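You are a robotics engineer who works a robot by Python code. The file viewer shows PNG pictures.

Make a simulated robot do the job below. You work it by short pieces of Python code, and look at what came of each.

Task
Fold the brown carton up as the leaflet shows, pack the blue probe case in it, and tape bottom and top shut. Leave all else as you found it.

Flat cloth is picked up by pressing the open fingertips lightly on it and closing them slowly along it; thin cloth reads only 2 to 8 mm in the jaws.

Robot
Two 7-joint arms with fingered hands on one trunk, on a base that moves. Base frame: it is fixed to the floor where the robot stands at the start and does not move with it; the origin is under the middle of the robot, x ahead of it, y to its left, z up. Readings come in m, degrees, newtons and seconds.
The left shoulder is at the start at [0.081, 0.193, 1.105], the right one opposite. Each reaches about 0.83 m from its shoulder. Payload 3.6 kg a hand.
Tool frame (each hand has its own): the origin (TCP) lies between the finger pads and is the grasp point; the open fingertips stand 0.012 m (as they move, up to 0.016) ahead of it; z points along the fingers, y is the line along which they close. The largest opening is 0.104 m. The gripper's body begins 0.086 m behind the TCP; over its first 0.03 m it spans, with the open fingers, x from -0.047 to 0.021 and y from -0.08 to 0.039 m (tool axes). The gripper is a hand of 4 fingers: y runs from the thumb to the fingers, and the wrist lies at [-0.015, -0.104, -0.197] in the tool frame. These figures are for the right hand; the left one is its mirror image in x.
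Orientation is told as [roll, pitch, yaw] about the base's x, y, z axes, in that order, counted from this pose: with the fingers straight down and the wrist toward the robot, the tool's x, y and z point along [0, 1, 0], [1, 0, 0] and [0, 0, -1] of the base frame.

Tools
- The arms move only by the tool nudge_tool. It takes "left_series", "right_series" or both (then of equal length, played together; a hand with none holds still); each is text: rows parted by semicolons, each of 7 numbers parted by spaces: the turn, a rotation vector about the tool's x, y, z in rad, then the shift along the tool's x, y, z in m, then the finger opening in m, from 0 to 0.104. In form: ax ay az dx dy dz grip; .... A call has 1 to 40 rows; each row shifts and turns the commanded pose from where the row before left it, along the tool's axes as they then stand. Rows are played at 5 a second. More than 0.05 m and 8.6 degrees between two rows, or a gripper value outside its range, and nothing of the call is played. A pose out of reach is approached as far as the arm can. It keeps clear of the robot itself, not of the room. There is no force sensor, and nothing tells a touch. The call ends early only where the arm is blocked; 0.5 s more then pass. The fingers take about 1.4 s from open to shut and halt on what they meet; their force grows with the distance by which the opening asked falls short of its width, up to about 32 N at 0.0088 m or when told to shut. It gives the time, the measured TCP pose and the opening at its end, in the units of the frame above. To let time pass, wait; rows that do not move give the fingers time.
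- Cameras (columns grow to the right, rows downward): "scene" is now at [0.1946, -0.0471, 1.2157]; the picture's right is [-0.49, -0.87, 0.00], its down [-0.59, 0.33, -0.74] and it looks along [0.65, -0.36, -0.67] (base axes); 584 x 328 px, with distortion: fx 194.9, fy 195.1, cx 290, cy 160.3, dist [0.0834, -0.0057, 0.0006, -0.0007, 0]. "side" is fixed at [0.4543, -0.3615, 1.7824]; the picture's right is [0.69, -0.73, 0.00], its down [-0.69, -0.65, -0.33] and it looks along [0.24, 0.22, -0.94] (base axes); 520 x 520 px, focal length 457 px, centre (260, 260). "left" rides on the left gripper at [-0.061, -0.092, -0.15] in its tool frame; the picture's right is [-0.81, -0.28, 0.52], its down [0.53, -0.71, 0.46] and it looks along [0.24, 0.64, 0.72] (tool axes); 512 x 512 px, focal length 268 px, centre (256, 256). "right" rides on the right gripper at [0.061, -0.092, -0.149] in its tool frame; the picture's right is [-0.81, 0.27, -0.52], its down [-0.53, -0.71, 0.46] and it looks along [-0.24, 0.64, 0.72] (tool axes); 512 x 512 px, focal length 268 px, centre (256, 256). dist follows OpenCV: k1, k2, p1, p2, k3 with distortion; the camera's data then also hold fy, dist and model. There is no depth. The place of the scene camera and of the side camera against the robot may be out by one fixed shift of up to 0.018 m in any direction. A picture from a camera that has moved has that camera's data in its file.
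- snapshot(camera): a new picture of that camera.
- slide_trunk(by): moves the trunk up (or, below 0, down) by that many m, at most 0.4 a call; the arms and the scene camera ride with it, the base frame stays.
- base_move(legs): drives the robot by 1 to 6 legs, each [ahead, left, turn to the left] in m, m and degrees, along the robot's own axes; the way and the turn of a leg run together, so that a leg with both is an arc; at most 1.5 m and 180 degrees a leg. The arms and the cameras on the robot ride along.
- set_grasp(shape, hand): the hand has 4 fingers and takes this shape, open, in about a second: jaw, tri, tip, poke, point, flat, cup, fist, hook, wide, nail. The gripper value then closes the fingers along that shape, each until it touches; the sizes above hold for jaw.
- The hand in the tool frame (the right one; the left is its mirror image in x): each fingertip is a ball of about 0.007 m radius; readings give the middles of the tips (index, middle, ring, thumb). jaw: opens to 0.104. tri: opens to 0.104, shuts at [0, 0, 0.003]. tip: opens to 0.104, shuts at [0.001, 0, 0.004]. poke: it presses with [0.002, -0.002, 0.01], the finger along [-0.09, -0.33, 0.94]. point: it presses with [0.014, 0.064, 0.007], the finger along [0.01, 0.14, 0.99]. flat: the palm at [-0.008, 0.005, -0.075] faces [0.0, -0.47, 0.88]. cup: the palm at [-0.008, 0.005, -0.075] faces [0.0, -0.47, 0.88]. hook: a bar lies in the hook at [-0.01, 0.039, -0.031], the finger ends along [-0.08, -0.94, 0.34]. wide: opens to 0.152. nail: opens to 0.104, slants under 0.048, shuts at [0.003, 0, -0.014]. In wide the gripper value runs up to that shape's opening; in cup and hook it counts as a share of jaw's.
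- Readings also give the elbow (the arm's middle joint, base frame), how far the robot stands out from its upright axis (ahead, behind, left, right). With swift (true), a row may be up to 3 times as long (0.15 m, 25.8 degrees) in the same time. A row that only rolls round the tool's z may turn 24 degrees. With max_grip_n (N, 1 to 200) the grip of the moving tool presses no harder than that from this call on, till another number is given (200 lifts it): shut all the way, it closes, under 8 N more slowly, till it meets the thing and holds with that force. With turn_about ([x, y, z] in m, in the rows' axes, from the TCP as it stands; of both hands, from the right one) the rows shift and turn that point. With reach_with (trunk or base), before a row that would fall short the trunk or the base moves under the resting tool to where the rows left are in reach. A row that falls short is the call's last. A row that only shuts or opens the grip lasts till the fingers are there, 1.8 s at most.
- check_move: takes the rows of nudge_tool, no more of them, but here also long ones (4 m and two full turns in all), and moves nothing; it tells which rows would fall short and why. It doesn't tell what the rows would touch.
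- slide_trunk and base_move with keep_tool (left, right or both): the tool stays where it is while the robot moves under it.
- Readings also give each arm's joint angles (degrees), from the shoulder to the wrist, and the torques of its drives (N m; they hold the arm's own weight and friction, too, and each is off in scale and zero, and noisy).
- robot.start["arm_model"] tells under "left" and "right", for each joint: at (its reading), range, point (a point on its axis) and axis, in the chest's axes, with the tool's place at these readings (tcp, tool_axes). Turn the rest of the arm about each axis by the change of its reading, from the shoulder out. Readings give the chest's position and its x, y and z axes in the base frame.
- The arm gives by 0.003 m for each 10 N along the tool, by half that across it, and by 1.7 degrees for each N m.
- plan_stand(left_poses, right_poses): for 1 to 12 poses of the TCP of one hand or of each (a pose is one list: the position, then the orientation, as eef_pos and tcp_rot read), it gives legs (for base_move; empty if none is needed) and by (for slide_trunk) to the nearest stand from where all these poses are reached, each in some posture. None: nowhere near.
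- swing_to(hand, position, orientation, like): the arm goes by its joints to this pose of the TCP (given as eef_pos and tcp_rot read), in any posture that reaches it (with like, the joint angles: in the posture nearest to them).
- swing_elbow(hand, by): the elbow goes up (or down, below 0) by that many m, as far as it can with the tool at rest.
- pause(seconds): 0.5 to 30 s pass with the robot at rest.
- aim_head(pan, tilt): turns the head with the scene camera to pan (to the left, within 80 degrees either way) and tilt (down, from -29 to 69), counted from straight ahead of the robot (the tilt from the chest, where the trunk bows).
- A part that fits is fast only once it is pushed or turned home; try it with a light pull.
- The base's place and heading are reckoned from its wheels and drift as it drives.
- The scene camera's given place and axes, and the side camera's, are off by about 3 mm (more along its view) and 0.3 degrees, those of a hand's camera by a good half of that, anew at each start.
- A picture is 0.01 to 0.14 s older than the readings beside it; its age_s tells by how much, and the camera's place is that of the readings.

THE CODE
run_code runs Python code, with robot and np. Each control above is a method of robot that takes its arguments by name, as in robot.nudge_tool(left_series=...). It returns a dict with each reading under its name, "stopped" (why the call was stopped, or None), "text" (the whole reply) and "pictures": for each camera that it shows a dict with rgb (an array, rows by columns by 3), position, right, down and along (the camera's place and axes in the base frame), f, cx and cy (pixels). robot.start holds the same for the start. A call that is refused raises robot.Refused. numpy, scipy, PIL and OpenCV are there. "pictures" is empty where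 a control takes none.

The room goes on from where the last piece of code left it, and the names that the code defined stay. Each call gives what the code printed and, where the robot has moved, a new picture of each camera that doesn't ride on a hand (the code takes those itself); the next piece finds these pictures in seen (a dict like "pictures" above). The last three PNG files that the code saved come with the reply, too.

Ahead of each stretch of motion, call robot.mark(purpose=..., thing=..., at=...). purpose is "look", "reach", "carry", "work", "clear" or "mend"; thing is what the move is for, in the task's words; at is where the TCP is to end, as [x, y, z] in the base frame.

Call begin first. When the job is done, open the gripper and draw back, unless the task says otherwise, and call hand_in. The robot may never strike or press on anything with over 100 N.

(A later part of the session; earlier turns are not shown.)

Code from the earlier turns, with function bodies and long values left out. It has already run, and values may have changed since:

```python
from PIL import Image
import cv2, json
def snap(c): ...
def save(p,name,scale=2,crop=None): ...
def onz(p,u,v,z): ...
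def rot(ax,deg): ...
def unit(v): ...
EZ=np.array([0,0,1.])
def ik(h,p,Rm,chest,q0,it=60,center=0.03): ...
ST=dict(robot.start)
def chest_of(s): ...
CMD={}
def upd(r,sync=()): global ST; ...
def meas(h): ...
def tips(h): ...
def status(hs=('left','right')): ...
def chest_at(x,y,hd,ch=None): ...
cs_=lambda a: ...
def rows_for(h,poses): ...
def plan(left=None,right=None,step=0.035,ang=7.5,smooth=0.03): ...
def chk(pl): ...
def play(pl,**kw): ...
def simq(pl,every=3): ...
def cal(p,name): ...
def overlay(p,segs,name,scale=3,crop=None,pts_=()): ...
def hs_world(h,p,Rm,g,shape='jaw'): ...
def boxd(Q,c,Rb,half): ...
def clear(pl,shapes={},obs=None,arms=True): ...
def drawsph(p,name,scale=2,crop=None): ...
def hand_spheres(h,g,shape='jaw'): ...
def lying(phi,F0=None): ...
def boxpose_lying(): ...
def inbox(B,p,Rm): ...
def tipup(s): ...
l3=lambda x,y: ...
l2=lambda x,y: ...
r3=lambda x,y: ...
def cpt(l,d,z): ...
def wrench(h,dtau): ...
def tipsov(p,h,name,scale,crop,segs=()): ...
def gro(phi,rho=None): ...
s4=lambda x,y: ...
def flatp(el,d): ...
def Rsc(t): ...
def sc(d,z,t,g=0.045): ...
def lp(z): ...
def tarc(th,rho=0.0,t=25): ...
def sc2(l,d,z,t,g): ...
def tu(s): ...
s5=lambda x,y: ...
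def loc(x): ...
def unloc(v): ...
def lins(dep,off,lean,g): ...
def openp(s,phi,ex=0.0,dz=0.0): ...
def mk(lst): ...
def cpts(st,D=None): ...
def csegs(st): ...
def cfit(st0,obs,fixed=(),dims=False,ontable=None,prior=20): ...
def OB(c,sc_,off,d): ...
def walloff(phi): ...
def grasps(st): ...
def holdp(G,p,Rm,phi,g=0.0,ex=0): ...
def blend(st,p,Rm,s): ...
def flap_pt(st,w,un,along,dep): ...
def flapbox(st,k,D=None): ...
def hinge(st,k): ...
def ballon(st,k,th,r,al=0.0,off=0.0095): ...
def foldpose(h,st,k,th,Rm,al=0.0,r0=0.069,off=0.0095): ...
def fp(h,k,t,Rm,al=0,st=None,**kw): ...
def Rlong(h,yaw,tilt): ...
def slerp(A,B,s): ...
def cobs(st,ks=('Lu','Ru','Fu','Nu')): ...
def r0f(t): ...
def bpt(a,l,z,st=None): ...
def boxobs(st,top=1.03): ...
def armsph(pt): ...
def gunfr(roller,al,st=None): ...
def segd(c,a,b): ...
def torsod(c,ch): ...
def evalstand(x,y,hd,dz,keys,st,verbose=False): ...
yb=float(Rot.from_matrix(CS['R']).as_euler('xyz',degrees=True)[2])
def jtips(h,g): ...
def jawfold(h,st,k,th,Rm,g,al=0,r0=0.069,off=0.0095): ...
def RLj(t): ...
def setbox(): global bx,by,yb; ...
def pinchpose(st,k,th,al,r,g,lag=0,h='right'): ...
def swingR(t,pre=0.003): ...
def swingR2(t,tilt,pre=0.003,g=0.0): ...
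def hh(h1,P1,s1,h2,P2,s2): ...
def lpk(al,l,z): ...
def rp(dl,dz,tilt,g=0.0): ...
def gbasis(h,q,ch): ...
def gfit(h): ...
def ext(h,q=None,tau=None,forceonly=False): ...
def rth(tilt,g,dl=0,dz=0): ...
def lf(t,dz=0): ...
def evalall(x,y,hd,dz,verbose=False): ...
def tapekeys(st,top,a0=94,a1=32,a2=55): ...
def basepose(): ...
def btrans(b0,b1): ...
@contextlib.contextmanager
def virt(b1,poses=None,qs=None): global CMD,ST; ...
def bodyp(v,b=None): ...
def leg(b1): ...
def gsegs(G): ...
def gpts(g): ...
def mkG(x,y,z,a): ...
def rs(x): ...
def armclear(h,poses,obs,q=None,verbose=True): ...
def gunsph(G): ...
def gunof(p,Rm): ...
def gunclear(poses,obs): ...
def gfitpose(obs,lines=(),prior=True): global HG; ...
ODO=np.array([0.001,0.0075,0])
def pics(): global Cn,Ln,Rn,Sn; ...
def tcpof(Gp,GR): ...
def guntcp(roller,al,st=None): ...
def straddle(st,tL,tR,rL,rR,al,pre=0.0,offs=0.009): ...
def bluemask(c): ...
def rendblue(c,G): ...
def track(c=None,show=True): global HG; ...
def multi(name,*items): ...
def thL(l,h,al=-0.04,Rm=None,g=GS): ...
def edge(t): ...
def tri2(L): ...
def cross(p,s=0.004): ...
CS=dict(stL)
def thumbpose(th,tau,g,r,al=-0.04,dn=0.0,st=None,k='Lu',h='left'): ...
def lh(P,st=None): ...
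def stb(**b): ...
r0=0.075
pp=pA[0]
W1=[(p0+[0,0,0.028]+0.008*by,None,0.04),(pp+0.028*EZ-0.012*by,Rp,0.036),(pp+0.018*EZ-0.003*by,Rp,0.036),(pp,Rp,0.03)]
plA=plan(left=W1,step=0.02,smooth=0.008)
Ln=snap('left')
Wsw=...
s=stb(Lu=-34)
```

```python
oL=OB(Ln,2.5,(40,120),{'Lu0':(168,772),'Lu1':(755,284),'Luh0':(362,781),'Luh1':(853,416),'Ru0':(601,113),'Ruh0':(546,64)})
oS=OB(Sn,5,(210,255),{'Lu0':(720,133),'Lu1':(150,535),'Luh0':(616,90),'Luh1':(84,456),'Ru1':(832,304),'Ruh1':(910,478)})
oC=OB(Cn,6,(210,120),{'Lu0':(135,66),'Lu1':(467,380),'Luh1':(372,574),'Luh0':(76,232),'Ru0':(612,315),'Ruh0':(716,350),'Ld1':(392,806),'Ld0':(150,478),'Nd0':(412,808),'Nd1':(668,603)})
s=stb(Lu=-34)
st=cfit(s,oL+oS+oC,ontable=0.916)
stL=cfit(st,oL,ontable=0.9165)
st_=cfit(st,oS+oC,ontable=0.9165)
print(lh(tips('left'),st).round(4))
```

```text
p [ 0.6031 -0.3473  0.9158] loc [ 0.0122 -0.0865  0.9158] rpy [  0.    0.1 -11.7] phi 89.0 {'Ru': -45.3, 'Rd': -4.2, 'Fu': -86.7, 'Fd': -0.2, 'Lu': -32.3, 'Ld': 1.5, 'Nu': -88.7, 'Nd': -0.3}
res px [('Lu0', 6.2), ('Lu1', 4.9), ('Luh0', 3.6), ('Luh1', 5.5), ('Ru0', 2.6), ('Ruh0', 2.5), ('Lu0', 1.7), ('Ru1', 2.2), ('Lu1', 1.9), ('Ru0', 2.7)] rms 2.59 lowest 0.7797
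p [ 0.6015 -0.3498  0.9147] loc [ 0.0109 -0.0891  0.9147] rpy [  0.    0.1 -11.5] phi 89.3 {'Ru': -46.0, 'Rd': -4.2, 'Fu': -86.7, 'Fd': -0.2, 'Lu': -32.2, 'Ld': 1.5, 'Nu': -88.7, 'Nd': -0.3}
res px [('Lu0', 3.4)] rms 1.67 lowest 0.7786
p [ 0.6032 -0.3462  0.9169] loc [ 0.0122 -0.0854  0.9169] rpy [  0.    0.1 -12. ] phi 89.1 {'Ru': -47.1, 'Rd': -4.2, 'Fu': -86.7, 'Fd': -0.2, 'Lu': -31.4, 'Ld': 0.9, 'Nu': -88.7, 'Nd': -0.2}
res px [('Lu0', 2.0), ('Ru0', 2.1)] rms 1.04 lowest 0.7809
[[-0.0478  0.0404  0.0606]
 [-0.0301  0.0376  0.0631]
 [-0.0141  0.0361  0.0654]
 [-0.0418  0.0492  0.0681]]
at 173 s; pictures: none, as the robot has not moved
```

```python
CSold=CS
CS=dict(stL);CS['R']=rot(EZ,-11.6);CS['p']=np.array([0.6020,-0.3492,0.9160]);CS['b']=dict(stL['b']);CS['b']['Ru']=-46.3;setbox()
print(lh(tips('left')).round(4))
keysT=[(34,25,0.007,-6.5),(37,19,0.014,-5),(40,12,0.021,-3.7),(42,5,0.028,-2.5),(43,-2,0.035,-1.3),(43,-8,0.042,-0.5),(43.5,-13,0.049,0),(45.5,-14,0.055,0),(48,-12.5,0.057,0)]
Wt=[]
for th,tau,g,dy in keysT:
    r_=0.0755-0.007*np.radians(th-tau-5);p,Rm,g=thumbpose(th,tau,g,r_,al=-0.041,dn=0.0035)
    A=p+Rm@[0,-(g/2+0.0075),0.003];Q=rot(EZ,dy);p=A+Q@(p-A);Rm=Q@Rm;Wt.append((p,Rm,g))
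    c,rr=hs_world('left',p+0.003*EZ,Rm,max(g,0.004));s=stb(Lu=-th)
    dL=boxd(c[:15],*flapbox(s,'Lu'))-rr[:15];dR=boxd(c,*flapbox(s,'Ru'))-rr
    print(th,tau,g,'thumb',lh(c[15]).round(4),'finger',lh(c[5]).round(3),'dL %.4f (%d) dR %.4f (%d)'%(dL.min(),dL.argmin(),dR.min(),dR.argmin()))
pl={'left':Wt};print(rows_for('left',Wt));clear(pl)
robot.mark(purpose='work',thing='long bottom flaps of the carton',at=[float(v) for v in Wt[-1][0]])
r=play(pl)
pics();status(('left',));print(ext('left',forceonly=True),lh(tips('left')).round(4))
s=stb(Lu=-48)
multi('M.png',(Ln,csegs(s),1.5,(0,150,512,512)),(Cn,csegs(s),4,(210,120,360,265)))
```

```text
[[-0.0469  0.0426  0.0605]
 [-0.0292  0.0397  0.0629]
 [-0.0132  0.0381  0.0652]
 [-0.0408  0.0513  0.068 ]]
34 25 0.007 thumb [-0.041   0.0502  0.0668] finger [-0.032  0.03   0.057] dL 0.0050 (0) dR 0.0189 (12)
37 19 0.014 thumb [-0.041   0.0474  0.0641] finger [-0.032  0.019  0.054] dL 0.0111 (0) dR 0.0172 (7)
40 12 0.021 thumb [-0.041   0.0448  0.0611] finger [-0.032  0.009  0.053] dL 0.0161 (0) dR 0.0148 (6)
42 5 0.028 thumb [-0.041   0.0434  0.0589] finger [-0.032  0.     0.054] dL 0.0214 (0) dR 0.0122 (6)
43 -2 0.035 thumb [-0.041   0.0431  0.0574] finger [-0.031 -0.007  0.058] dL 0.0273 (0) dR 0.0099 (5)
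43 -8 0.042 thumb [-0.041   0.0436  0.0569] finger [-0.03  -0.013  0.064] dL 0.0335 (0) dR 0.0059 (5)
43.5 -13 0.049 thumb [-0.041   0.0435  0.056 ] finger [-0.03  -0.019  0.069] dL 0.0399 (0) dR 0.0053 (5)
45.5 -14 0.055 thumb [-0.041   0.0418  0.0543] finger [-0.03  -0.026  0.07 ] dL 0.0456 (0) dR 0.0035 (0)
48 -12.5 0.057 thumb [-0.041   0.0396  0.0523] finger [-0.03  -0.031  0.067] dL 0.0476 (5) dR 0.0012 (5)
-0.052358 -0.008957 -0.017965 -0.000504 0.005443 -0.002071 0.0070; -0.104714 -0.009812 -0.024285 0.000703 0.006807 -0.000172 0.0140; -0.122168 -0.006067 -0.021878 0.000635 0.006357 -0.000188 0.0210; -0.122169 -0.003098 -0.020727 0.000544 0.004792 -0.000695 0.0280; -0.122169 -0.000549 -0.020950 0.000537 0.003430 -0.001620 0.0350; -0.104718 0.001217 -0.013916 0.000377 0.002509 -0.002444 0.0420; -0.087266 0.001591 -0.008583 0.000267 0.003034 -0.001934 0.0490; -0.017453 0.000000 -0.000000 -0.000000 0.004199 0.001446 0.0550; 0.026180 -0.000000 -0.000000 0.000000 0.002776 0.003425 0.0570
  clear ('l', 'r') 0.048 row 0 sphere (24, 30)
left pos [ 0.5611 -0.3374  1.026 ] rpy [   0.3  -12.6 -101.7] err mm [-1.8 -1.4 -1.5] deg [-0.2 -0.3 -0. ] gap 0.0592
   q [99.9, 9.7, -80.6, 88.8, 79.8, -47.3, -3.2] tau [15.12, -0.79, 6.47, 3.02, 0.2, 0.71, 0.05]
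t 175.7 base [0.2052, 0.0243, -22.0] chest [0.2418, 0.0114, 1.2376] [0.8582, -0.3484, -0.3769]
[0.33 0.6  0.19] [[-0.0483 -0.032   0.0628]
 [-0.0317 -0.0326  0.0622]
 [-0.0144 -0.0315  0.0666]
 [-0.0421  0.0422  0.0467]]
at 176 s; pictures: scene, side, M.png
```

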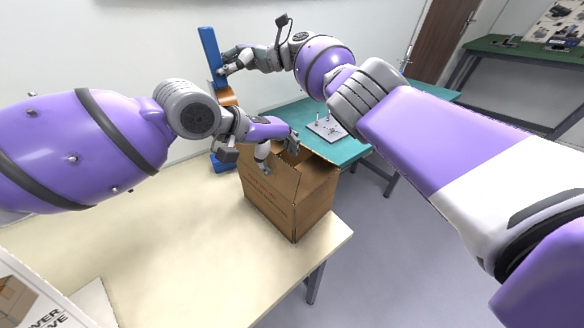

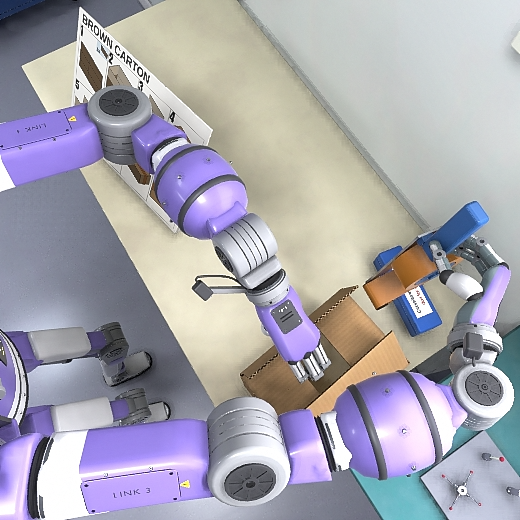

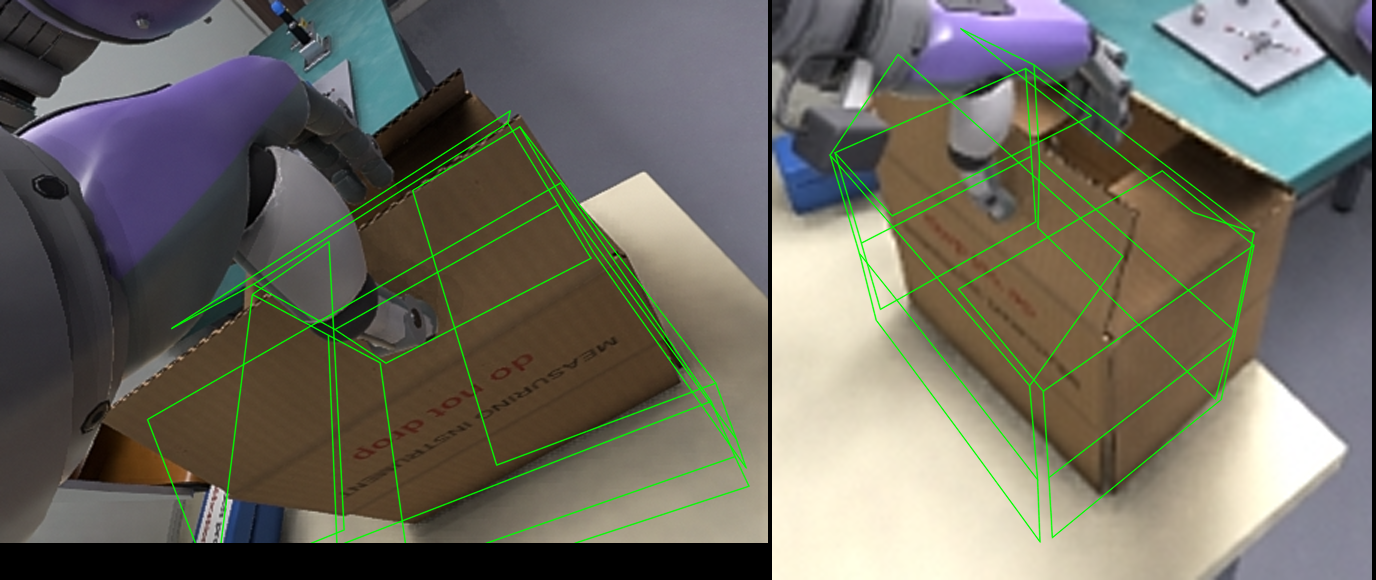

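```python
save(Ln,'L.png',2,(30,170,512,512));save(Sn,'S.png',5,(220,270,430,430));save(Cn,'C.png',6,(220,120,370,265))
```

```text
at 176 s; pictures: L.png, S.png, C.png
```

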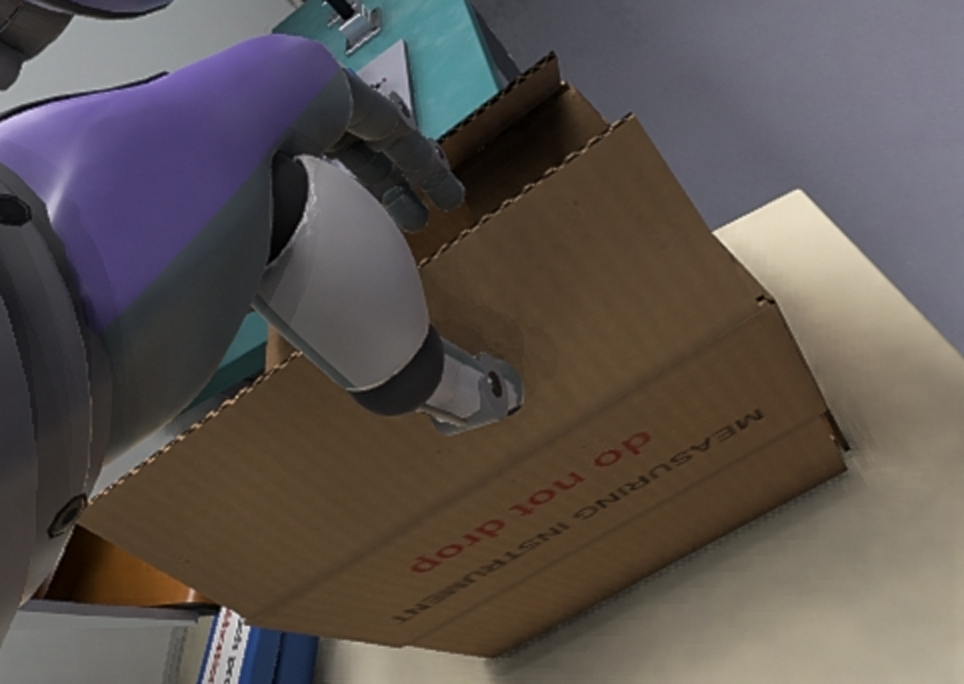

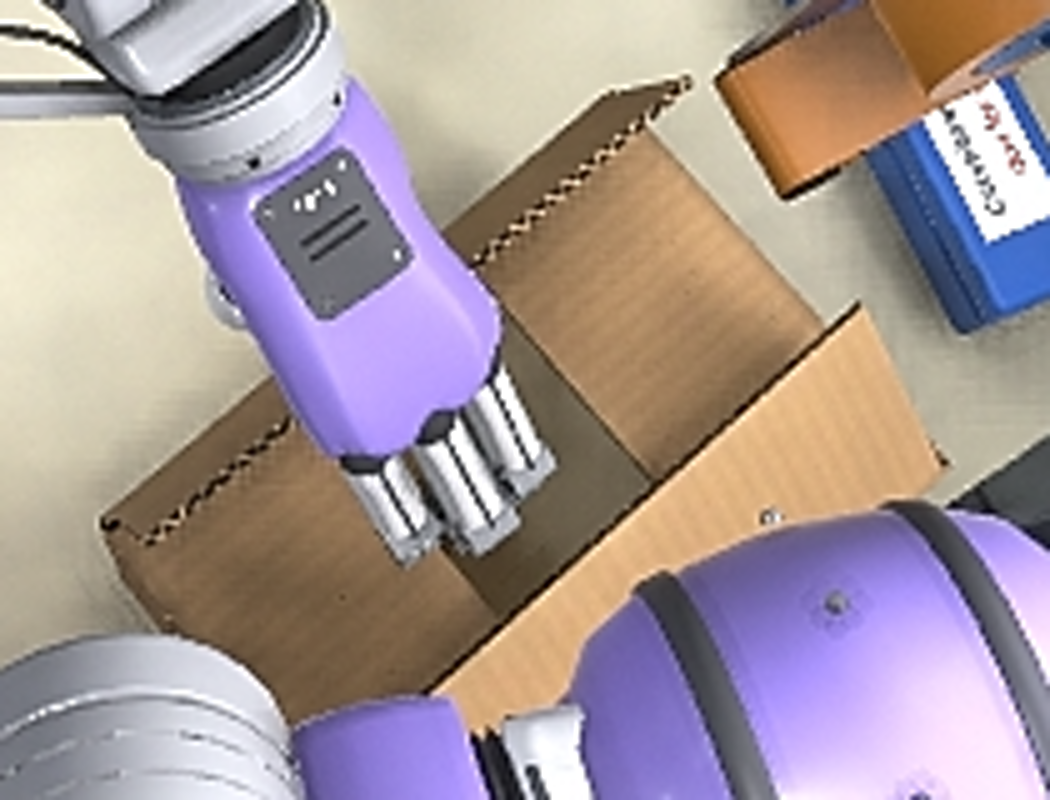

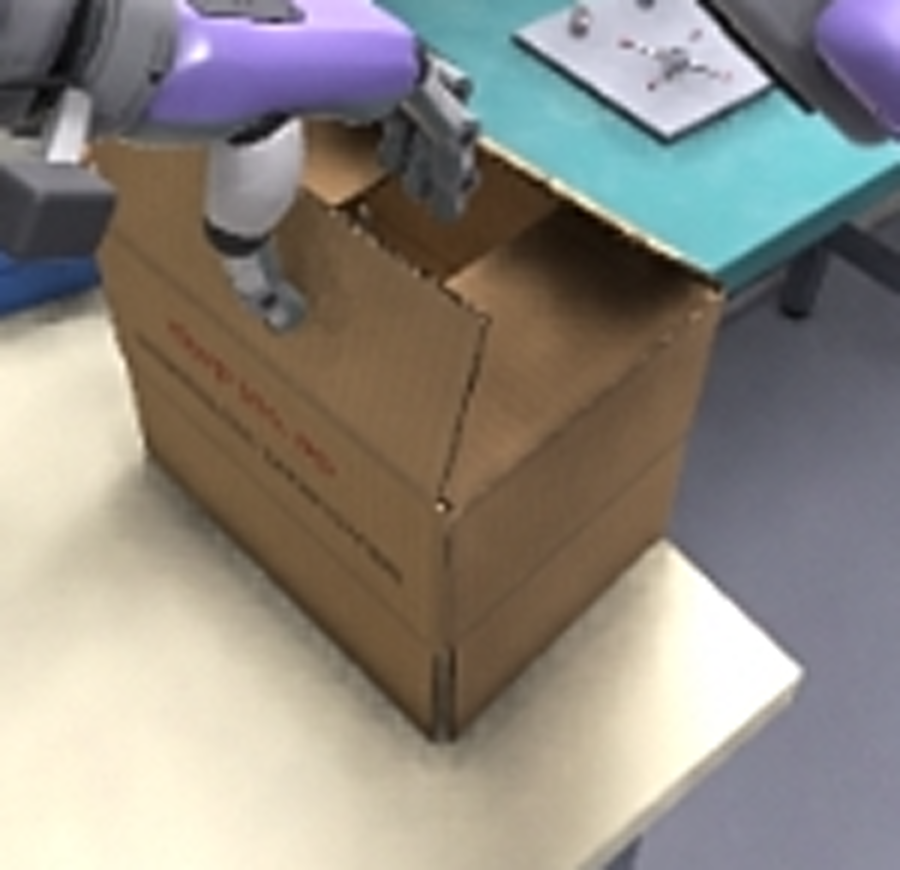

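```python
oL=OB(Ln,2,(30,170),{'Lu0':(78,522),'Lu1':(635,120),'Luh0':(250,626),'Luh1':(772,302),'Ru0':(553,52),'Ld1':(846,469),'Ld0':(492,657)})
oS=OB(Sn,5,(220,270),{'Lu0':(686,76),'Lu1':(146,540),'Luh0':(612,92),'Luh1':(106,520),'Ru1':(860,304),'Ruh1':(945,466)})
oC=OB(Cn,6,(220,120),{'Lu1':(483,320),'Luh1':(440,503),'Ruh0':(720,288),'Ld1':(432,740),'Ld0':(146,458),'Nd0':(455,740),'Nd1':(665,540)})
s=stb(Lu=-17)
st=cfit(s,oL+oS+oC,ontable=0.916)
stL=cfit(st,oL,ontable=0.9165)
print(lh(tips('left'),stL).round(4))
q=cpts(st);A_=np.array([0.375,-0.45,0])+ODO;B_=np.array([0.96,-0.597,0])+ODO;e_=unit(B_-A_);n_=np.array([-e_[1],e_[0],0])
print({k:round(float((q[k]-A_)@n_),3) for k in('Rd0','Rd1','Ld0','Ld1')})
print([onz(Ln,30+x/2,170+y/2,0.7795).round(4) for x,y in((799,189),(712,232))],[onz(Cn,220+x/6,120+y/6,0.7795).round(4) for x,y in((800,672),(668,540))],onz(Sn,220+950/5,270+503/5,0.7795))
save(Ln,'L.png',6,(200,290,320,410))
```

```text
p [ 0.5963 -0.3903  0.916 ] loc [ 0.0099 -0.13    0.916 ] rpy [ 0.2  0.1 -7. ] phi 89.4 {'Ru': -45.7, 'Rd': -4.2, 'Fu': -86.7, 'Fd': -0.2, 'Lu': -14.4, 'Ld': -2.7, 'Nu': -88.7, 'Nd': 0.8}
res px [('Lu0', 6.3), ('Lu1', 4.9), ('Luh0', 2.4), ('Luh1', 8.4), ('Ru0', 2.9), ('Ld1', 3.0), ('Lu0', 1.7), ('Luh1', 1.9), ('Ru1', 2.0), ('Lu1', 1.7), ('Ld1', 1.8), ('Ld0', 2.6)] rms 3.06 lowest 0.7797
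p [ 0.5971 -0.3929  0.9149] loc [ 0.011  -0.1325  0.9149] rpy [ 0.1  0.  -6.5] phi 89.6 {'Ru': -45.1, 'Rd': -4.2, 'Fu': -86.7, 'Fd': -0.2, 'Lu': -15.6, 'Ld': -2.0, 'Nu': -88.7, 'Nd': 0.8}
res px [('Lu0', 2.3), ('Lu1', 1.6), ('Luh1', 6.0)] rms 2.55 lowest 0.7788
[[-0.0511  0.0167  0.0638]
 [-0.0346  0.0146  0.0632]
 [-0.0173  0.0142  0.0677]
 [-0.0383  0.09    0.0476]]
{'Rd0': 0.01, 'Rd1': 0.039, 'Ld0': 0.201, 'Ld1': 0.172}
[array([ 0.374 , -0.4387,  0.7795]), array([ 0.4382, -0.4556,  0.7795])] [array([ 0.3753, -0.4319,  0.7795]), array([ 0.4625, -0.4562,  0.7795])] [ 0.7458 -0.5302  0.7795]
at 176 s; pictures: L.png
```

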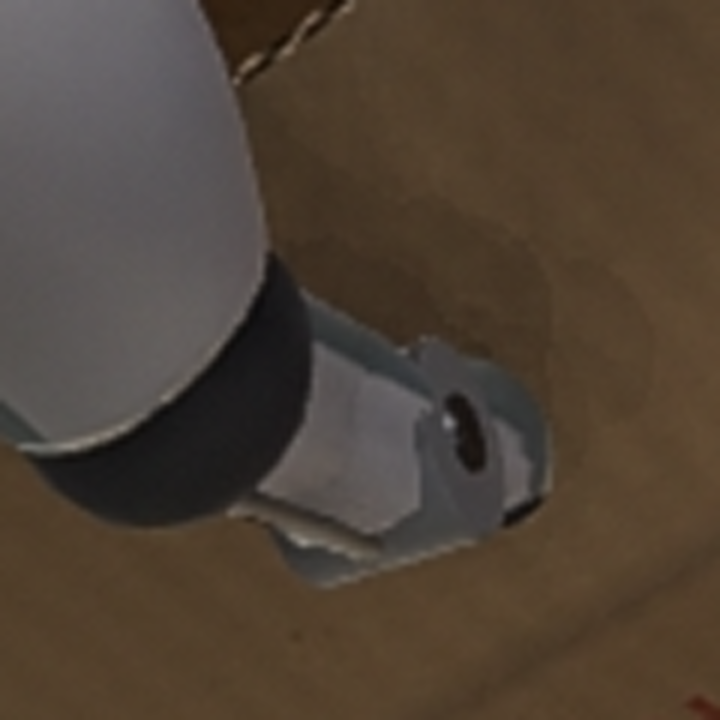

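```python
CS=dict(stL);CS['R']=rot(EZ,-6.7);CS['p']=np.array([0.5968,-0.3922,0.916]);CS['b']=dict(stL['b']);CS['b']['Ru']=-45.7;setbox()
B=basepose();print(B)
def mkcs(x,y,yaw):
    s=dict(CS);s['p']=np.array([x,y,0.916]);s['R']=rot(EZ,yaw);return s
ch0=chest_of(ST);cA=chest_at(*B);print(ch0[1],cA[1]);dz0=ch0[1][2]-cA[1][2]
def evalcur(s,keys,ch=None):
    ch=ch or chest_of(ST);q=np.array(ST['right_joint angles'],float);o=[]
    for ro,al in keys:
        p,Rm=guntcp(ro,al,s);q,e,m,pt=ik('right',p,Rm,ch,q,40);o.append('%d/%d'%(e*1000,m))
    return o
for x,y,yw in [(0.60,-0.35,-12),(0.61,-0.30,-12),(0.62,-0.27,-12),(0.62,-0.27,-20),(0.66,-0.28,-14),(0.66,-0.28,-22),(0.66,-0.28,-5),(0.69,-0.26,-14)]:
    s=mkcs(x,y,yw);k=tapekeys(s,0.9695)
    p,Rm,g=thumbpose(57,30,0,0.075,st=s);q,e,m,pt=ik('left',p,Rm,ch0,np.array(ST['left_joint angles'],float),60)
    print(x,y,yw,evalcur(s,k),'left %.3f %.0f'%(e,m),q.round())
```

```text
[  0.2052   0.0243 -22.    ]
[0.2418 0.0114 1.2376] [0.2426 0.0104 1.2366]
0.6 -0.35 -12 ['0/26', '0/31', '0/36', '0/41', '0/25', '0/20', '0/18', '0/13', '0/24'] left 0.000 3 [113. -20. -90.  47.  92. -84. -13.]
0.61 -0.3 -12 ['0/45', '0/43', '0/43', '0/40', '0/16', '0/11', '0/13', '0/17', '0/15'] left 0.000 15 [113.  -8. -89.  66.  91. -84.  -6.]
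0.62 -0.27 -12 ['0/44', '0/43', '0/44', '0/37', '0/11', '0/6', '0/8', '0/19', '0/10'] left 0.000 22 [113.  -1. -89.  74.  91. -84.  -4.]
0.62 -0.27 -20 ['0/50', '0/48', '0/49', '0/29', '0/2', '28/0', '2/0', '0/12', '0/1'] left 0.000 23 [113.  -0. -89.  75.  92. -84. -13.]
0.66 -0.28 -14 ['0/24', '0/30', '0/39', '0/45', '0/16', '0/8', '0/9', '0/21', '0/12'] left 0.000 19 [112.  -4. -88.  63.  91. -85. -16.]
0.66 -0.28 -22 ['0/44', '0/43', '0/44', '0/37', '0/7', '9/0', '0/0', '0/13', '0/3'] left 0.000 20 [112.  -3. -88.  63.  92. -85. -24.]
0.66 -0.28 -5 ['21/8', '15/9', '1/9', '0/41', '0/27', '0/20', '0/21', '0/17', '0/23'] left 0.000 19 [112.  -4. -88.  62.  90. -85.  -7.]
0.69 -0.26 -14 ['11/9', '5/9', '0/28', '0/48', '0/17', '0/7', '0/8', '0/20', '0/11'] left 0.000 23 [112.  -0. -88.  62.  91. -85. -20.]
at 176 s; pictures: none, as the robot has not moved
```

```python
for x,y,yw in [(0.61,-0.30,-12),(0.64,-0.31,-12),(0.63,-0.31,-8)]:
    s=mkcs(x,y,yw);k=tapekeys(s,0.9695);print(x,y,yw,evalstand(*B,0,k,s,True))
```

```text
94 [ 0.786 -0.34   1.12 ] e 0.000 m 46 [ 82.  24. -22.  48. 106. -67.   2.] el [ 0.39 -0.38  1.11] wr [ 0.64 -0.51  1.15] torso 0.61
94 [ 0.786 -0.34   1.172] e 0.000 m 44 [ 85.  23. -15.  51.  98. -71.  10.] el [ 0.4  -0.38  1.12] wr [ 0.64 -0.51  1.2 ] torso 0.61
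94 [ 0.772 -0.338  1.184] e 0.000 m 44 [ 83.  24. -13.  58.  96. -71.  15.] el [ 0.39 -0.38  1.11] wr [ 0.63 -0.51  1.21] torso 0.59
85 [ 0.623 -0.306  1.189] e 0.000 m 41 [ 53.  35.   3. 103. 101. -67.  26.] el [ 0.26 -0.4   1.02] wr [ 0.48 -0.47  1.2 ] torso 0.44
62 [ 0.474 -0.274  1.178] e 0.000 m 16 [ 23.  24.  32. 128. 116. -70.   5.] el [ 0.16 -0.32  0.95] wr [ 0.33 -0.44  1.15] torso 0.29
42 [ 0.364 -0.251  1.143] e 0.000 m 11 [ 12.   5.  51. 133. 133. -89. -17.] el [ 0.13 -0.2   0.92] wr [ 0.24 -0.42  1.08] torso 0.23
38 [ 0.339 -0.245  1.122] e 0.000 m 13 [  7.   2.  52. 131. 138. -94. -25.] el [ 0.11 -0.18  0.92] wr [ 0.22 -0.42  1.05] torso 0.23
32 [ 0.324 -0.242  1.051] e 0.000 m 17 [ -5.   6.  42. 119. 143. -98. -52.] el [ 0.05 -0.18  0.95] wr [ 0.21 -0.42  0.97] torso 0.24
55 [ 0.389 -0.256  1.101] e 0.000 m 15 [  1.  14.  41. 129. 130. -80. -21.] el [ 0.07 -0.23  0.94] wr [ 0.25 -0.43  1.06] torso 0.26
0.61 -0.3 -12 (np.float64(8.735493943859502e-16), np.float64(11.198238615725984), np.float64(0.22666216551148172))
94 [ 0.816 -0.35   1.12 ] e 0.000 m 17 [ 96.  17. -19.  19. 103. -72. -12.] el [ 0.43 -0.36  1.17] wr [ 0.67 -0.52  1.15] torso 0.64
94 [ 0.816 -0.35   1.172] e 0.000 m 26 [ 96.  17. -12.  28.  94. -74.  -2.] el [ 0.43 -0.36  1.17] wr [ 0.67 -0.52  1.2 ] torso 0.63
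94 [ 0.802 -0.348  1.184] e 0.000 m 38 [ 91.  19. -11.  40.  92. -74.   6.] el [ 0.42 -0.37  1.15] wr [ 0.66 -0.52  1.21] torso 0.62
85 [ 0.653 -0.316  1.189] e 0.000 m 47 [ 58.  32.   0.  96.  99. -68.  23.] el [ 0.29 -0.4   1.03] wr [ 0.51 -0.48  1.2 ] torso 0.47
62 [ 0.504 -0.284  1.178] e 0.000 m 21 [ 28.  25.  27. 123. 113. -70.   4.] el [ 0.18 -0.33  0.96] wr [ 0.36 -0.45  1.15] torso 0.32
42 [ 0.394 -0.261  1.143] e 0.000 m 14 [ 12.  10.  44. 130. 132. -83. -22.] el [ 0.13 -0.23  0.93] wr [ 0.27 -0.43  1.08] torso 0.25
38 [ 0.369 -0.255  1.122] e 0.000 m 16 [ 11.   3.  48. 128. 134. -92. -25.] el [ 0.14 -0.2   0.92] wr [ 0.25 -0.43  1.05] torso 0.24
32 [ 0.354 -0.252  1.051] e 0.000 m 19 [  0.   6.  40. 117. 139. -96. -51.] el [ 0.08 -0.19  0.93] wr [ 0.24 -0.43  0.97] torso 0.25
55 [ 0.419 -0.266  1.101] e 0.000 m 18 [  7.  16.  37. 126. 126. -78. -20.] el [ 0.1  -0.25  0.94] wr [ 0.28 -0.44  1.06] torso 0.28
0.64 -0.31 -12 (np.float64(6.808791826601031e-08), np.float64(14.466460572230062), np.float64(0.2426089533195567))
94 [ 0.809 -0.338  1.12 ] e 0.001 m 11 [ 99.  15. -19.  13. 103. -76. -16.] el [ 0.44 -0.35  1.18] wr [ 0.68 -0.52  1.15] torso 0.63
94 [ 0.809 -0.338  1.172] e 0.000 m 22 [ 98.  16. -12.  24.  94. -77.  -5.] el [ 0.44 -0.36  1.18] wr [ 0.68 -0.52  1.2 ] torso 0.62
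94 [ 0.795 -0.336  1.184] e 0.000 m 36 [ 92.  18. -12.  38.  94. -77.   4.] el [ 0.42 -0.37  1.15] wr [ 0.66 -0.52  1.21] torso 0.61
85 [ 0.644 -0.315  1.189] e 0.000 m 43 [ 59.  32.   0.  93. 103. -72.  20.] el [ 0.29 -0.4   1.04] wr [ 0.51 -0.49  1.2 ] torso 0.46
62 [ 0.493 -0.294  1.178] e 0.000 m 25 [ 30.  26.  28. 119. 117. -75.   3.] el [ 0.19 -0.34  0.96] wr [ 0.36 -0.47  1.15] torso 0.32
42 [ 0.381 -0.278  1.143] e 0.000 m 19 [ 18.   9.  48. 125. 133. -92. -16.] el [ 0.16 -0.24  0.92] wr [ 0.27 -0.46  1.08] torso 0.27
38 [ 0.356 -0.274  1.122] e 0.000 m 20 [ 12.   8.  49. 123. 138. -95. -25.] el [ 0.13 -0.22  0.92] wr [ 0.25 -0.46  1.05] torso 0.26
32 [ 0.341 -0.272  1.051] e 0.000 m 16 [  2.  12.  40. 112. 143. -99. -50.] el [ 0.08 -0.22  0.94] wr [ 0.24 -0.46  0.97] torso 0.27
55 [ 0.406 -0.282  1.101] e 0.000 m 23 [  9.  19.  38. 121. 130. -83. -19.] el [ 0.1  -0.27  0.94] wr [ 0.28 -0.46  1.06] torso 0.29
0.63 -0.31 -8 (np.float64(0.0006266586592696226), np.float64(10.53678748577882), np.float64(0.2618329350045903))
at 176 s; pictures: none, as the robot has not moved
```

```python
def sect(poses,name,thR=46):
    ims=[]
    for th,tau,g,r_ in poses:
        im=np.full((420,420,3),255,np.uint8);P=lambda l,h:(int(round((210-l*2000)*8)),int(round((380-h*2000)*8)))
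        for sgn,t in((1,th),(-1,thR)):
            c,s=cs_(t);cv2.line(im,P(sgn*0.0845,0),P(sgn*(0.0845-0.0845*s),0.0845*c),(160,110,50),8,cv2.LINE_AA,3)
        cv2.line(im,P(0.0845,-0.004),P(-0.0845,-0.004),(160,110,50),8,cv2.LINE_AA,3)
        p,Rm,g=thumbpose(th,tau,g,r_);c,rr=hs_world('left',p,Rm,max(g,0.004));x=lh(c)
        for i in list(range(5,10))+list(range(15,24)):cv2.circle(im,P(x[i,1],x[i,2]),int(rr[i]*2000*8),(60,60,200),1,cv2.LINE_AA,3)
        for i in list(range(5,9))+[15,16,17]:cv2.line(im,P(x[i,1],x[i,2]),P(x[i+1,1],x[i+1,2]),(60,60,200),1,cv2.LINE_AA,3)
        cv2.putText(im,'%g %g %g'%(th,tau,g),(5,20),0,0.6,(0,0,0));ims.append(im)
    n=4;ims+=[np.full_like(ims[0],255)]*(-len(ims)%n)
    Image.fromarray(np.vstack([np.hstack(ims[i:i+n]) for i in range(0,len(ims),n)])).save(name)
sect([(45,30,0,0.071),(50,30,0,0.0705),(55,28,0,0.07),(55,35,0,0.07),(55,15,0.008,0.068),(55,0,0.02,0.066),(55,-15,0.036,0.064),(55,-21,0.054,0.0635)],'M.png')
```

```text
at 176 s; pictures: M.png
```

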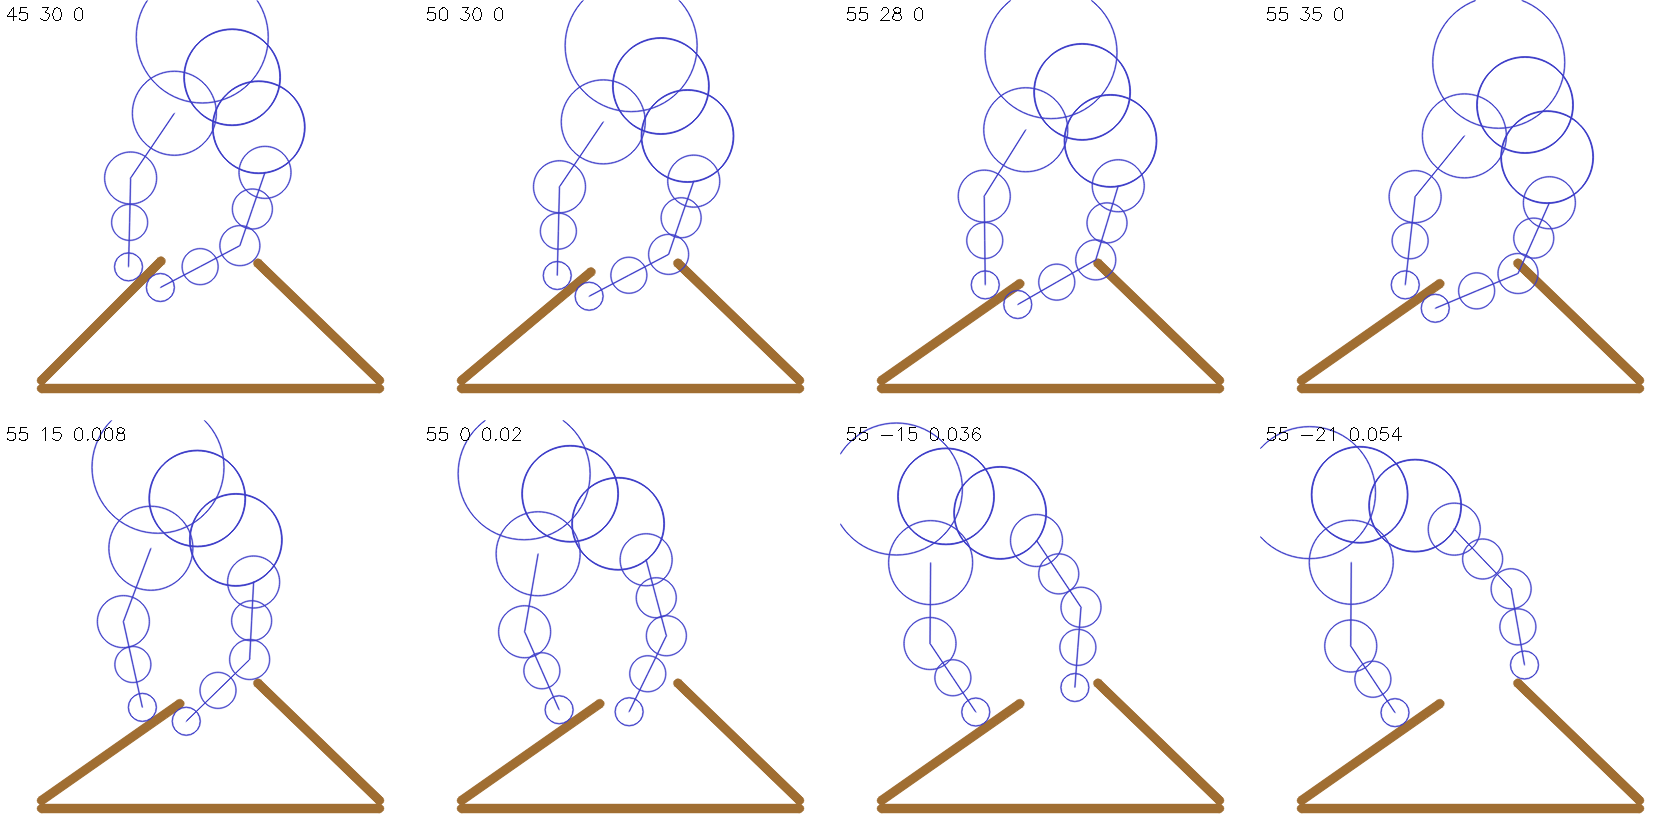

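```python
def thp(th,tau,g,r,al=-0.04,dn=0.0,dy=0,st=None):
    p,Rm,g=thumbpose(th,tau,g,r,al,dn,st);A=p+Rm@[0,-(max(g,0.0035)/2+0.0075),0.003];Q=rot(EZ,dy);return A+Q@(p-A),Q@Rm,g
r0=0.073
pP,RP,_=thp(15.5,15.5,0,r0,al=-0.039,dy=-7)
pl=plan(left=[(pP,RP,0.026)],ang=7)
for p,Rm,g in pl['left']:
    c,rr=hs_world('left',p,Rm,g);dL=boxd(c,*flapbox(CS,'Lu'))-rr;dR=boxd(c,*flapbox(CS,'Ru'))-rr;print(lh(p).round(3),round(g,3),'%.4f'%dL.min(),dL.argmin(),'%.4f'%dR.min())
clear(pl);simq(pl,4)
```

```text
[-0.04   0.054  0.063] 0.051 0.0060 15 0.0378
[-0.04   0.057  0.065] 0.045 0.0074 15 0.0425
[-0.04   0.059  0.068] 0.038 0.0085 15 0.0445
[-0.04   0.062  0.071] 0.032 0.0091 15 0.0470
[-0.04   0.064  0.073] 0.026 0.0095 15 0.0471
  clear ('l', 'r') 0.035 row 4 sphere (21, 30)
left 0 [ 0.563 -0.334  1.03 ] e 0.000 m 30 [102.   7. -80.  86.  81. -54.  -4.] el [0.62 0.07 1.18] wr [ 0.6  -0.21  1.21]
left 4 [ 0.564 -0.324  1.041] e 0.000 m 16 [111.  -7. -82.  67.  89. -75.  -8.] el [0.59 0.01 1.23] wr [ 0.59 -0.28  1.26]
at 176 s; pictures: none, as the robot has not moved
```

```python
CT=mkcs(0.615,-0.31,-10.5)
def rigid(pose,s0,s1):
    Q=s1['R']@s0['R'].T;return (s1['p']+Q@(pose[0]-s0['p']),Q@pose[1],pose[2])
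robot.mark(purpose='mend',thing='carton, pinched at its left long flap to bring it back from the table edge',at=[float(v) for v in rigid((pP,RP,0),CS,CT)[0]])
pl['left'].append((pP,RP,0.0))
r=play(pl,max_grip_n=16)
status(('left',))
Wd=rigid((pP,RP,0.0),CS,CT)
gp_,gR_=guntcp(bpt(0.163,0,0.94,CT),97,CT)
pl2=plan(left=[Wd],right=[(gp_,gR_,0.0)],step=0.016,ang=3)
clear(pl2)
print(len(pl2['left']),CMD['right'][2])
if not r.get('stopped'): r=play(pl2)
pics();status(('left','right'));print(ext('left',forceonly=True))
s=dict(CT);s['b']=dict(CS['b'])
multi('M.png',(Ln,csegs(s),1.5,(0,130,512,512)),(Sn,csegs(s),3,(210,220,430,420)))
```

```text
left pos [ 0.5617 -0.3239  1.0409] rpy [   0.    15.4 -103.5] err mm [-2.7 -0.2  0.2] deg [-0.1  0.   0.2] gap 0.0001
   q [113.3, -6.4, -85.5, 67.9, 92.1, -73.0, -7.6] tau [15.76, 0.63, 5.63, 1.97, 0.27, 0.47, 0.06]
t 178.8 base [0.2052, 0.0243, -22.0] chest [0.242, 0.0116, 1.237] [0.8578, -0.3483, -0.378]
  clear ('l', 'r') 0.045 row 0 sphere (21, 30)
6 0
left pos [ 0.57   -0.2964  1.0414] rpy [   0.1   15.4 -104.7] err mm [-17.2 -56.9   0.7] deg [-0.1 -0.1  2.8] gap 0.0001
   q [112.7, -0.7, -85.3, 75.1, 91.9, -73.1, -7.1] tau [16.82, -0.26, 5.47, 1.42, 0.26, 0.13, 0.04]
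right pos [ 0.8238 -0.3861  1.1518] rpy [ 73.2  -2.2 -17.5] err mm [ -7.2 -33.1  11.7] deg [ 1.1  2.4 -8.5] gap 0.0127
   q [105.9, 17.4, -43.7, 6.6, 123.0, -68.9, -8.9] tau [25.75, 0.7, 3.34, 4.48, 2.21, 0.11, 0.24]
t 179.8 base [0.2052, 0.0243, -22.0] chest [0.2418, 0.0115, 1.2376] [0.8582, -0.3485, -0.3768]
[ 0.2  -0.37  0.18]
at 180 s; pictures: scene, side, M.png
```

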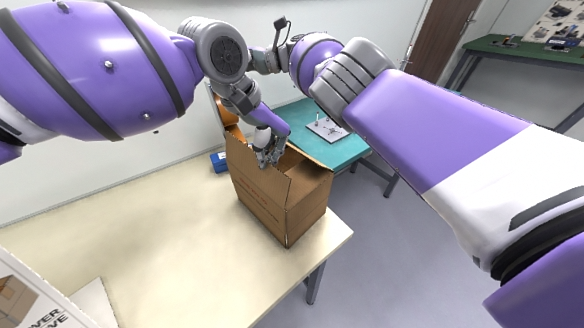

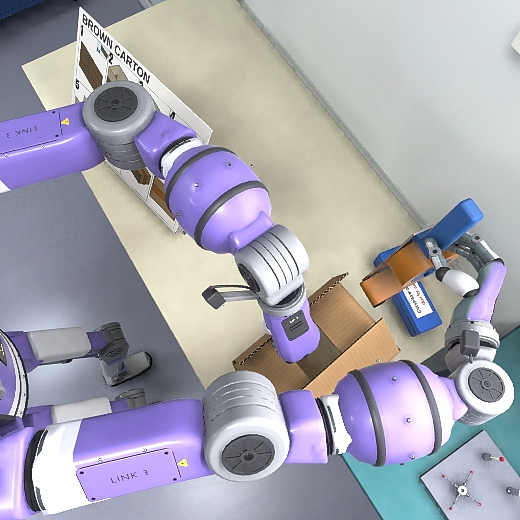

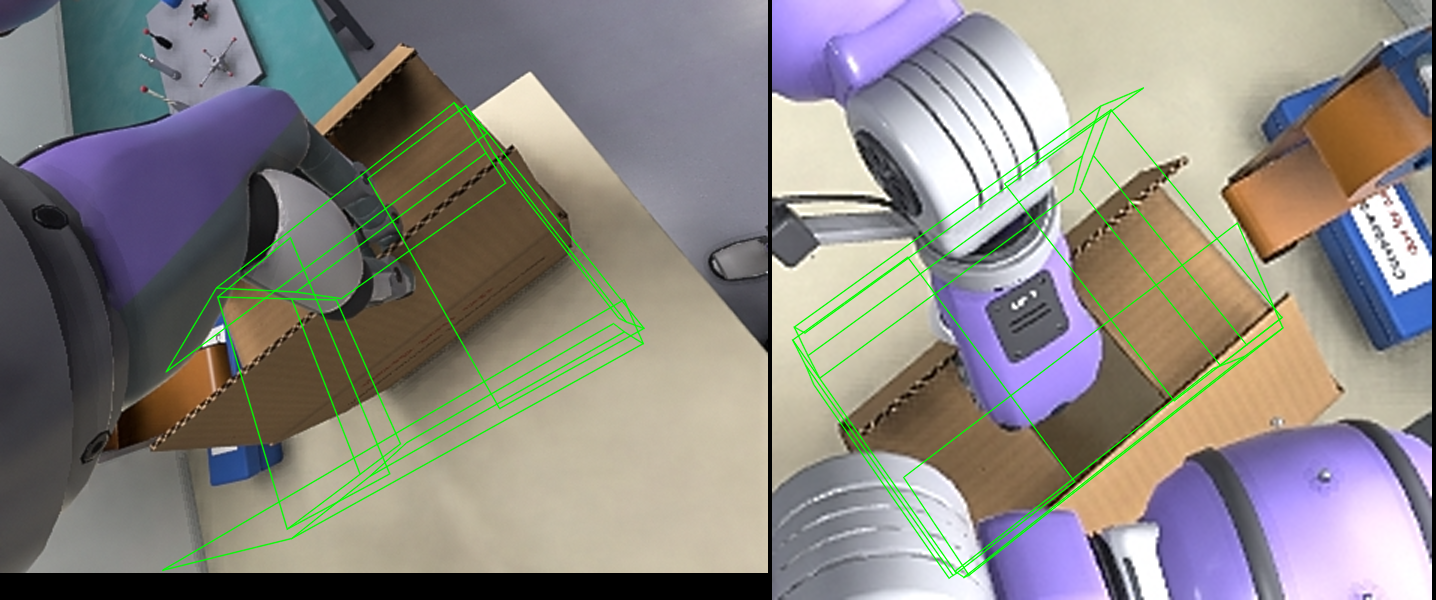

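```python
def play(pl,**kw):
    N=len(next(iter(pl.values())))
    for i in range(0,N,40):
        r=robot.nudge_tool(**{h+'_series':rows_for(h,v[i:i+40]) for h,v in pl.items()},**kw)
        for h,v in pl.items(): CMD[h]=list(v[min(i+40,N)-1])
        upd(r)
        if r.get('stopped') or 'out of reach' in r['text']:
            print('\n'.join(l for l in r['text'].split('\n') if 'reach' in l or 'block' in l or 'stop' in l));upd(r,tuple(pl));r=dict(r);r['stopped']=r.get('stopped') or 'short';return r
    return r
rr=robot.check_move(left_series='0 0 0 0 0 0 0',right_series='0 0 0 0 0 0 0');print(rr['text'])
print(tips('left').round(4),tips('right').round(4))
for h in('left','right'):
    p,Rm,g=pl2[h][1];print(h,p.round(4),(np.array(ST[h+'_fingertips'])@Rm.T+p).round(4))
```

```text
every row is in reach
left fingertips at the last pose, as now bent (base frame): [[0.562, -0.298, 1.035], [0.579, -0.303, 1.038], [0.597, -0.305, 1.039], [0.572, -0.287, 1.04]]
right fingertips at the last pose, as now bent (base frame): [[0.84, -0.385, 1.158], [0.837, -0.389, 1.142], [0.832, -0.396, 1.127], [0.809, -0.378, 1.151]]
[[ 0.5609 -0.2991  1.0356]
 [ 0.5784 -0.3029  1.0384]
 [ 0.5965 -0.3053  1.0394]
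 [ 0.5706 -0.2887  1.0399]] [[ 0.8403 -0.385   1.1579]
 [ 0.8375 -0.3896  1.14  ]
 [ 0.833  -0.3965  1.1264]
 [ 0.8094 -0.3789  1.1507]]
left [ 0.572  -0.2957  1.0407] [[ 0.5629 -0.2983  1.0349]
 [ 0.5804 -0.3022  1.0377]
 [ 0.5985 -0.3046  1.0387]
 [ 0.5726 -0.288   1.0392]]
right [ 0.8255 -0.3798  1.15  ] [[ 0.8419 -0.3781  1.1563]
 [ 0.8394 -0.383   1.1384]
 [ 0.8352 -0.3901  1.1248]
 [ 0.8109 -0.3731  1.1488]]
at 180 s; pictures: scene, side
```

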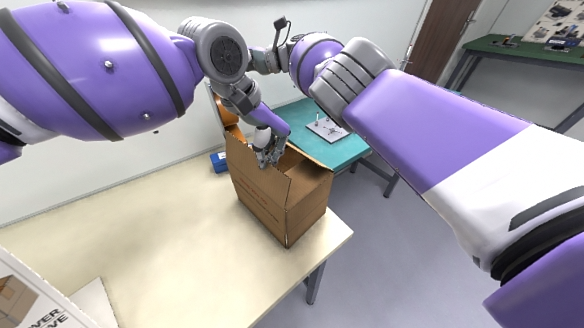

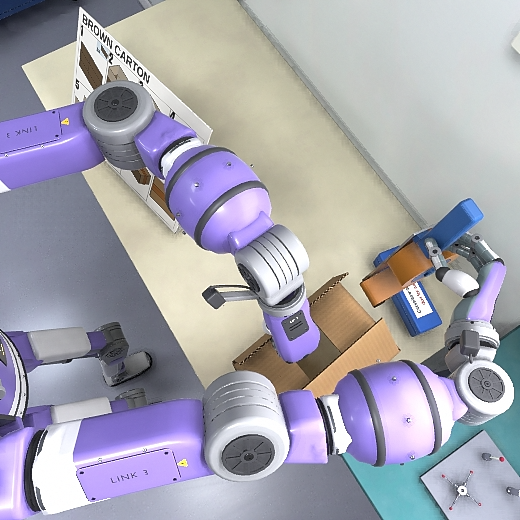

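```python
CMD['left']=list(pl2['left'][1]);p,Rm=meas('right');CMD['right']=[p+[-0.0004,0.0004,0.0005],Rm,0.0]
oL=OB(Ln,1.5,(0,130),{'Lu0':(152,449),'Lu1':(515,153),'Luh0':(283,441),'Luh1':(563,218),'Ru0':(411,49),'Ruh0':(401,44),'Ld1':(572,246)})
oS=OB(Sn,3,(210,220),{'Lu0':(1184-772,157),'Lu1':(848-772,441),'Luh0':(1145-772,170),'Luh1':(842-772,426),'Ru1':(1288-772,295),'Ruh1':(1340-772,390)})
s=mkcs(0.60,-0.365,-6);st=cfit(s,oL+oS,ontable=0.916);stL=cfit(st,oL,ontable=0.9165)
CS=dict(st);CS['R']=rot(EZ,np.degrees(np.arctan2(st['R'][1,0],st['R'][0,0])));CS['p']=np.r_[(st['p'][:2]+stL['p'][:2])/2,0.916];setbox()
print(yb,lh(tips('left')).round(4));G=track()
CT=mkcs(0.603,-0.305,-13)
Wd=rigid(CMD['left'],CS,CT)
gp_,gR_=guntcp(bpt(0.153,0,0.945,CT),93,CT);print(gp_,ik('right',gp_,gR_,chest_of(ST),np.array(ST['right_joint angles'],float))[:3])
pl2=plan(left=[Wd],right=[(gp_,gR_,0.0)],step=0.014,ang=3);chk(pl2);clear(pl2)
N=len(pl2['left'])
for i in range(N):
    f=(i+1)/N;s=dict(CS);s['R']=rot(EZ,yb+f*(-13-yb));Q=s['R']@CS['R'].T;s['p']=pl2['left'][i][0]+Q@(CS['p']-CMD['left'][0])
    G=gunof(*pl2['right'][i][:2]);e=[(G['p']+z*G['R'][:,2]-s['p'])@s['R'] for z in(-0.028,0.03)];print(i,np.round(e,3).tolist())
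```

```text
p [ 0.6003 -0.3667  0.9161] loc [ 0.0115 -0.1061  0.9161] rpy [-0.   0.8 -6.1] phi 89.7 {'Ru': -46.5, 'Rd': -4.2, 'Fu': -86.7, 'Fd': -0.2, 'Lu': -13.6, 'Ld': -5.4, 'Nu': -88.7, 'Nd': 0.8}
res px [('Lu0', 3.4), ('Lu1', 7.5), ('Luh0', 3.8), ('Luh1', 3.5), ('Ru0', 4.8), ('Lu1', 5.4), ('Luh0', 3.5), ('Luh1', 1.8), ('Ru1', 1.6)] rms 3.6 lowest 0.7787
p [ 0.601  -0.3684  0.9155] loc [ 0.0123 -0.1077  0.9155] rpy [-0.1  1.3 -6.4] phi 90.0 {'Ru': -45.9, 'Rd': -4.2, 'Fu': -86.7, 'Fd': -0.2, 'Lu': -13.7, 'Ld': -4.6, 'Nu': -88.7, 'Nd': 0.8}
res px [('Lu0', 1.6), ('Lu1', 5.0), ('Luh0', 4.0), ('Ruh0', 1.6)] rms 2.71 lowest 0.7771
-6.106306331763696 [[-0.0468  0.0638  0.0681]
 [-0.029   0.0619  0.0709]
 [-0.0107  0.0615  0.0719]
 [-0.0383  0.0752  0.0724]]
in hand [-1.6 17.8 10.5] tcp [ 0.2047  0.0335 -0.0019] res 12.2 | roller al 0.1655 l 0.0258 z 0.9538 alpha 97.5 axis yaw -14.6 roll 0.9
[ 0.7947 -0.3513  1.1476] (array([ 88.5708,  20.202 , -14.8137,  38.8037,  97.2981, -73.1892,   1.1882]), np.float64(6.643896694609453e-16), np.float64(36.80370012104952))
check 5 rows: every row is in reach
left fingertips at the last pose, as now bent (base frame): [[0.572, -0.232, 1.035], [0.589, -0.238, 1.038], [0.607, -0.242, 1.039], [0.584, -0.222, 1.04]]
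right fingertips at the last pose, as now bent (base frame): [[0.81, -0.348, 1.154], [0.809, -0.353, 1.138], [0.807, -0.362, 1.124], [0.779, -0.345, 1.145]]
0 [[0.156, -0.006, 0.036], [0.168, 0.05, 0.037]]
1 [[0.155, -0.012, 0.034], [0.163, 0.046, 0.035]]
2 [[0.154, -0.017, 0.032], [0.16, 0.041, 0.033]]
3 [[0.153, -0.023, 0.031], [0.156, 0.035, 0.031]]
4 [[0.153, -0.028, 0.029], [0.153, 0.03, 0.029]]
at 180 s; pictures: scene, side
```

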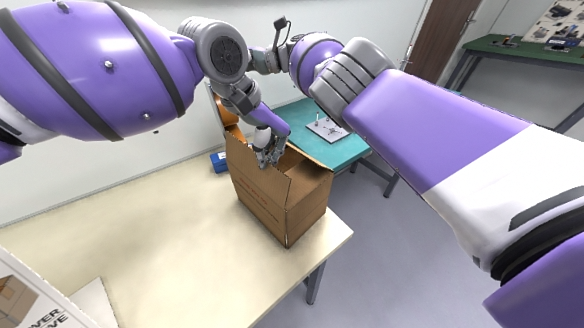

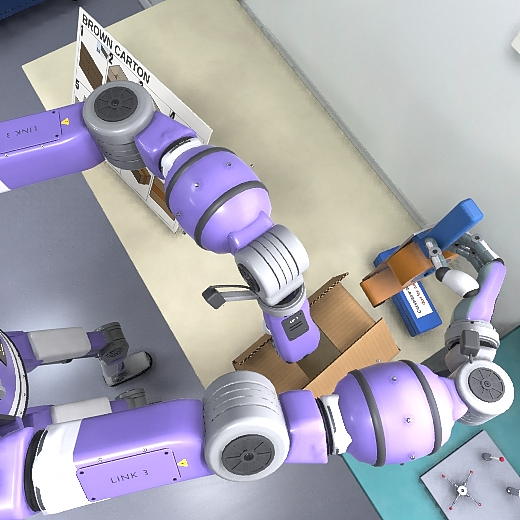

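```python
robot.mark(purpose='mend',thing='carton, slid back from the table edge',at=[float(v) for v in Wd[0]])
r=play(pl2)
pics();status(('left','right'));print(ext('left',forceonly=True))
s=dict(CT);s['b']=dict(CS['b'])
overlay(Ln,csegs(s),'L.png',2,(0,130,512,512));overlay(Sn,csegs(s),'S.png',4,(200,220,420,420))
```

```text
left pos [ 0.5804 -0.2305  1.0412] rpy [   0.4   15.2 -111.6] err mm [-2.8 -0.3  0.5] deg [-0.4 -0.2  0.2] gap 0.0001
   q [111.8, 11.7, -84.4, 89.3, 94.0, -74.1, -12.5] tau [14.94, -0.76, 5.86, 1.21, 0.16, 0.0, -0.08]
right pos [ 0.7934 -0.3495  1.1479] rpy [72.  -7.1 -9.9] err mm [-1.3  1.8  0.3] deg [ 0.   0.  -0.1] gap 0.0127
   q [92.0, 27.1, -38.6, 39.4, 120.4, -65.3, -1.4] tau [23.66, 2.79, 7.01, 4.09, 2.24, 0.57, 0.16]
t 181.2 base [0.2052, 0.0243, -22.0] chest [0.2418, 0.0117, 1.2373] [0.858, -0.3485, -0.3773]
[-0.25 -0.37  1.55]
at 181 s; pictures: scene, side, L.png, S.png
```

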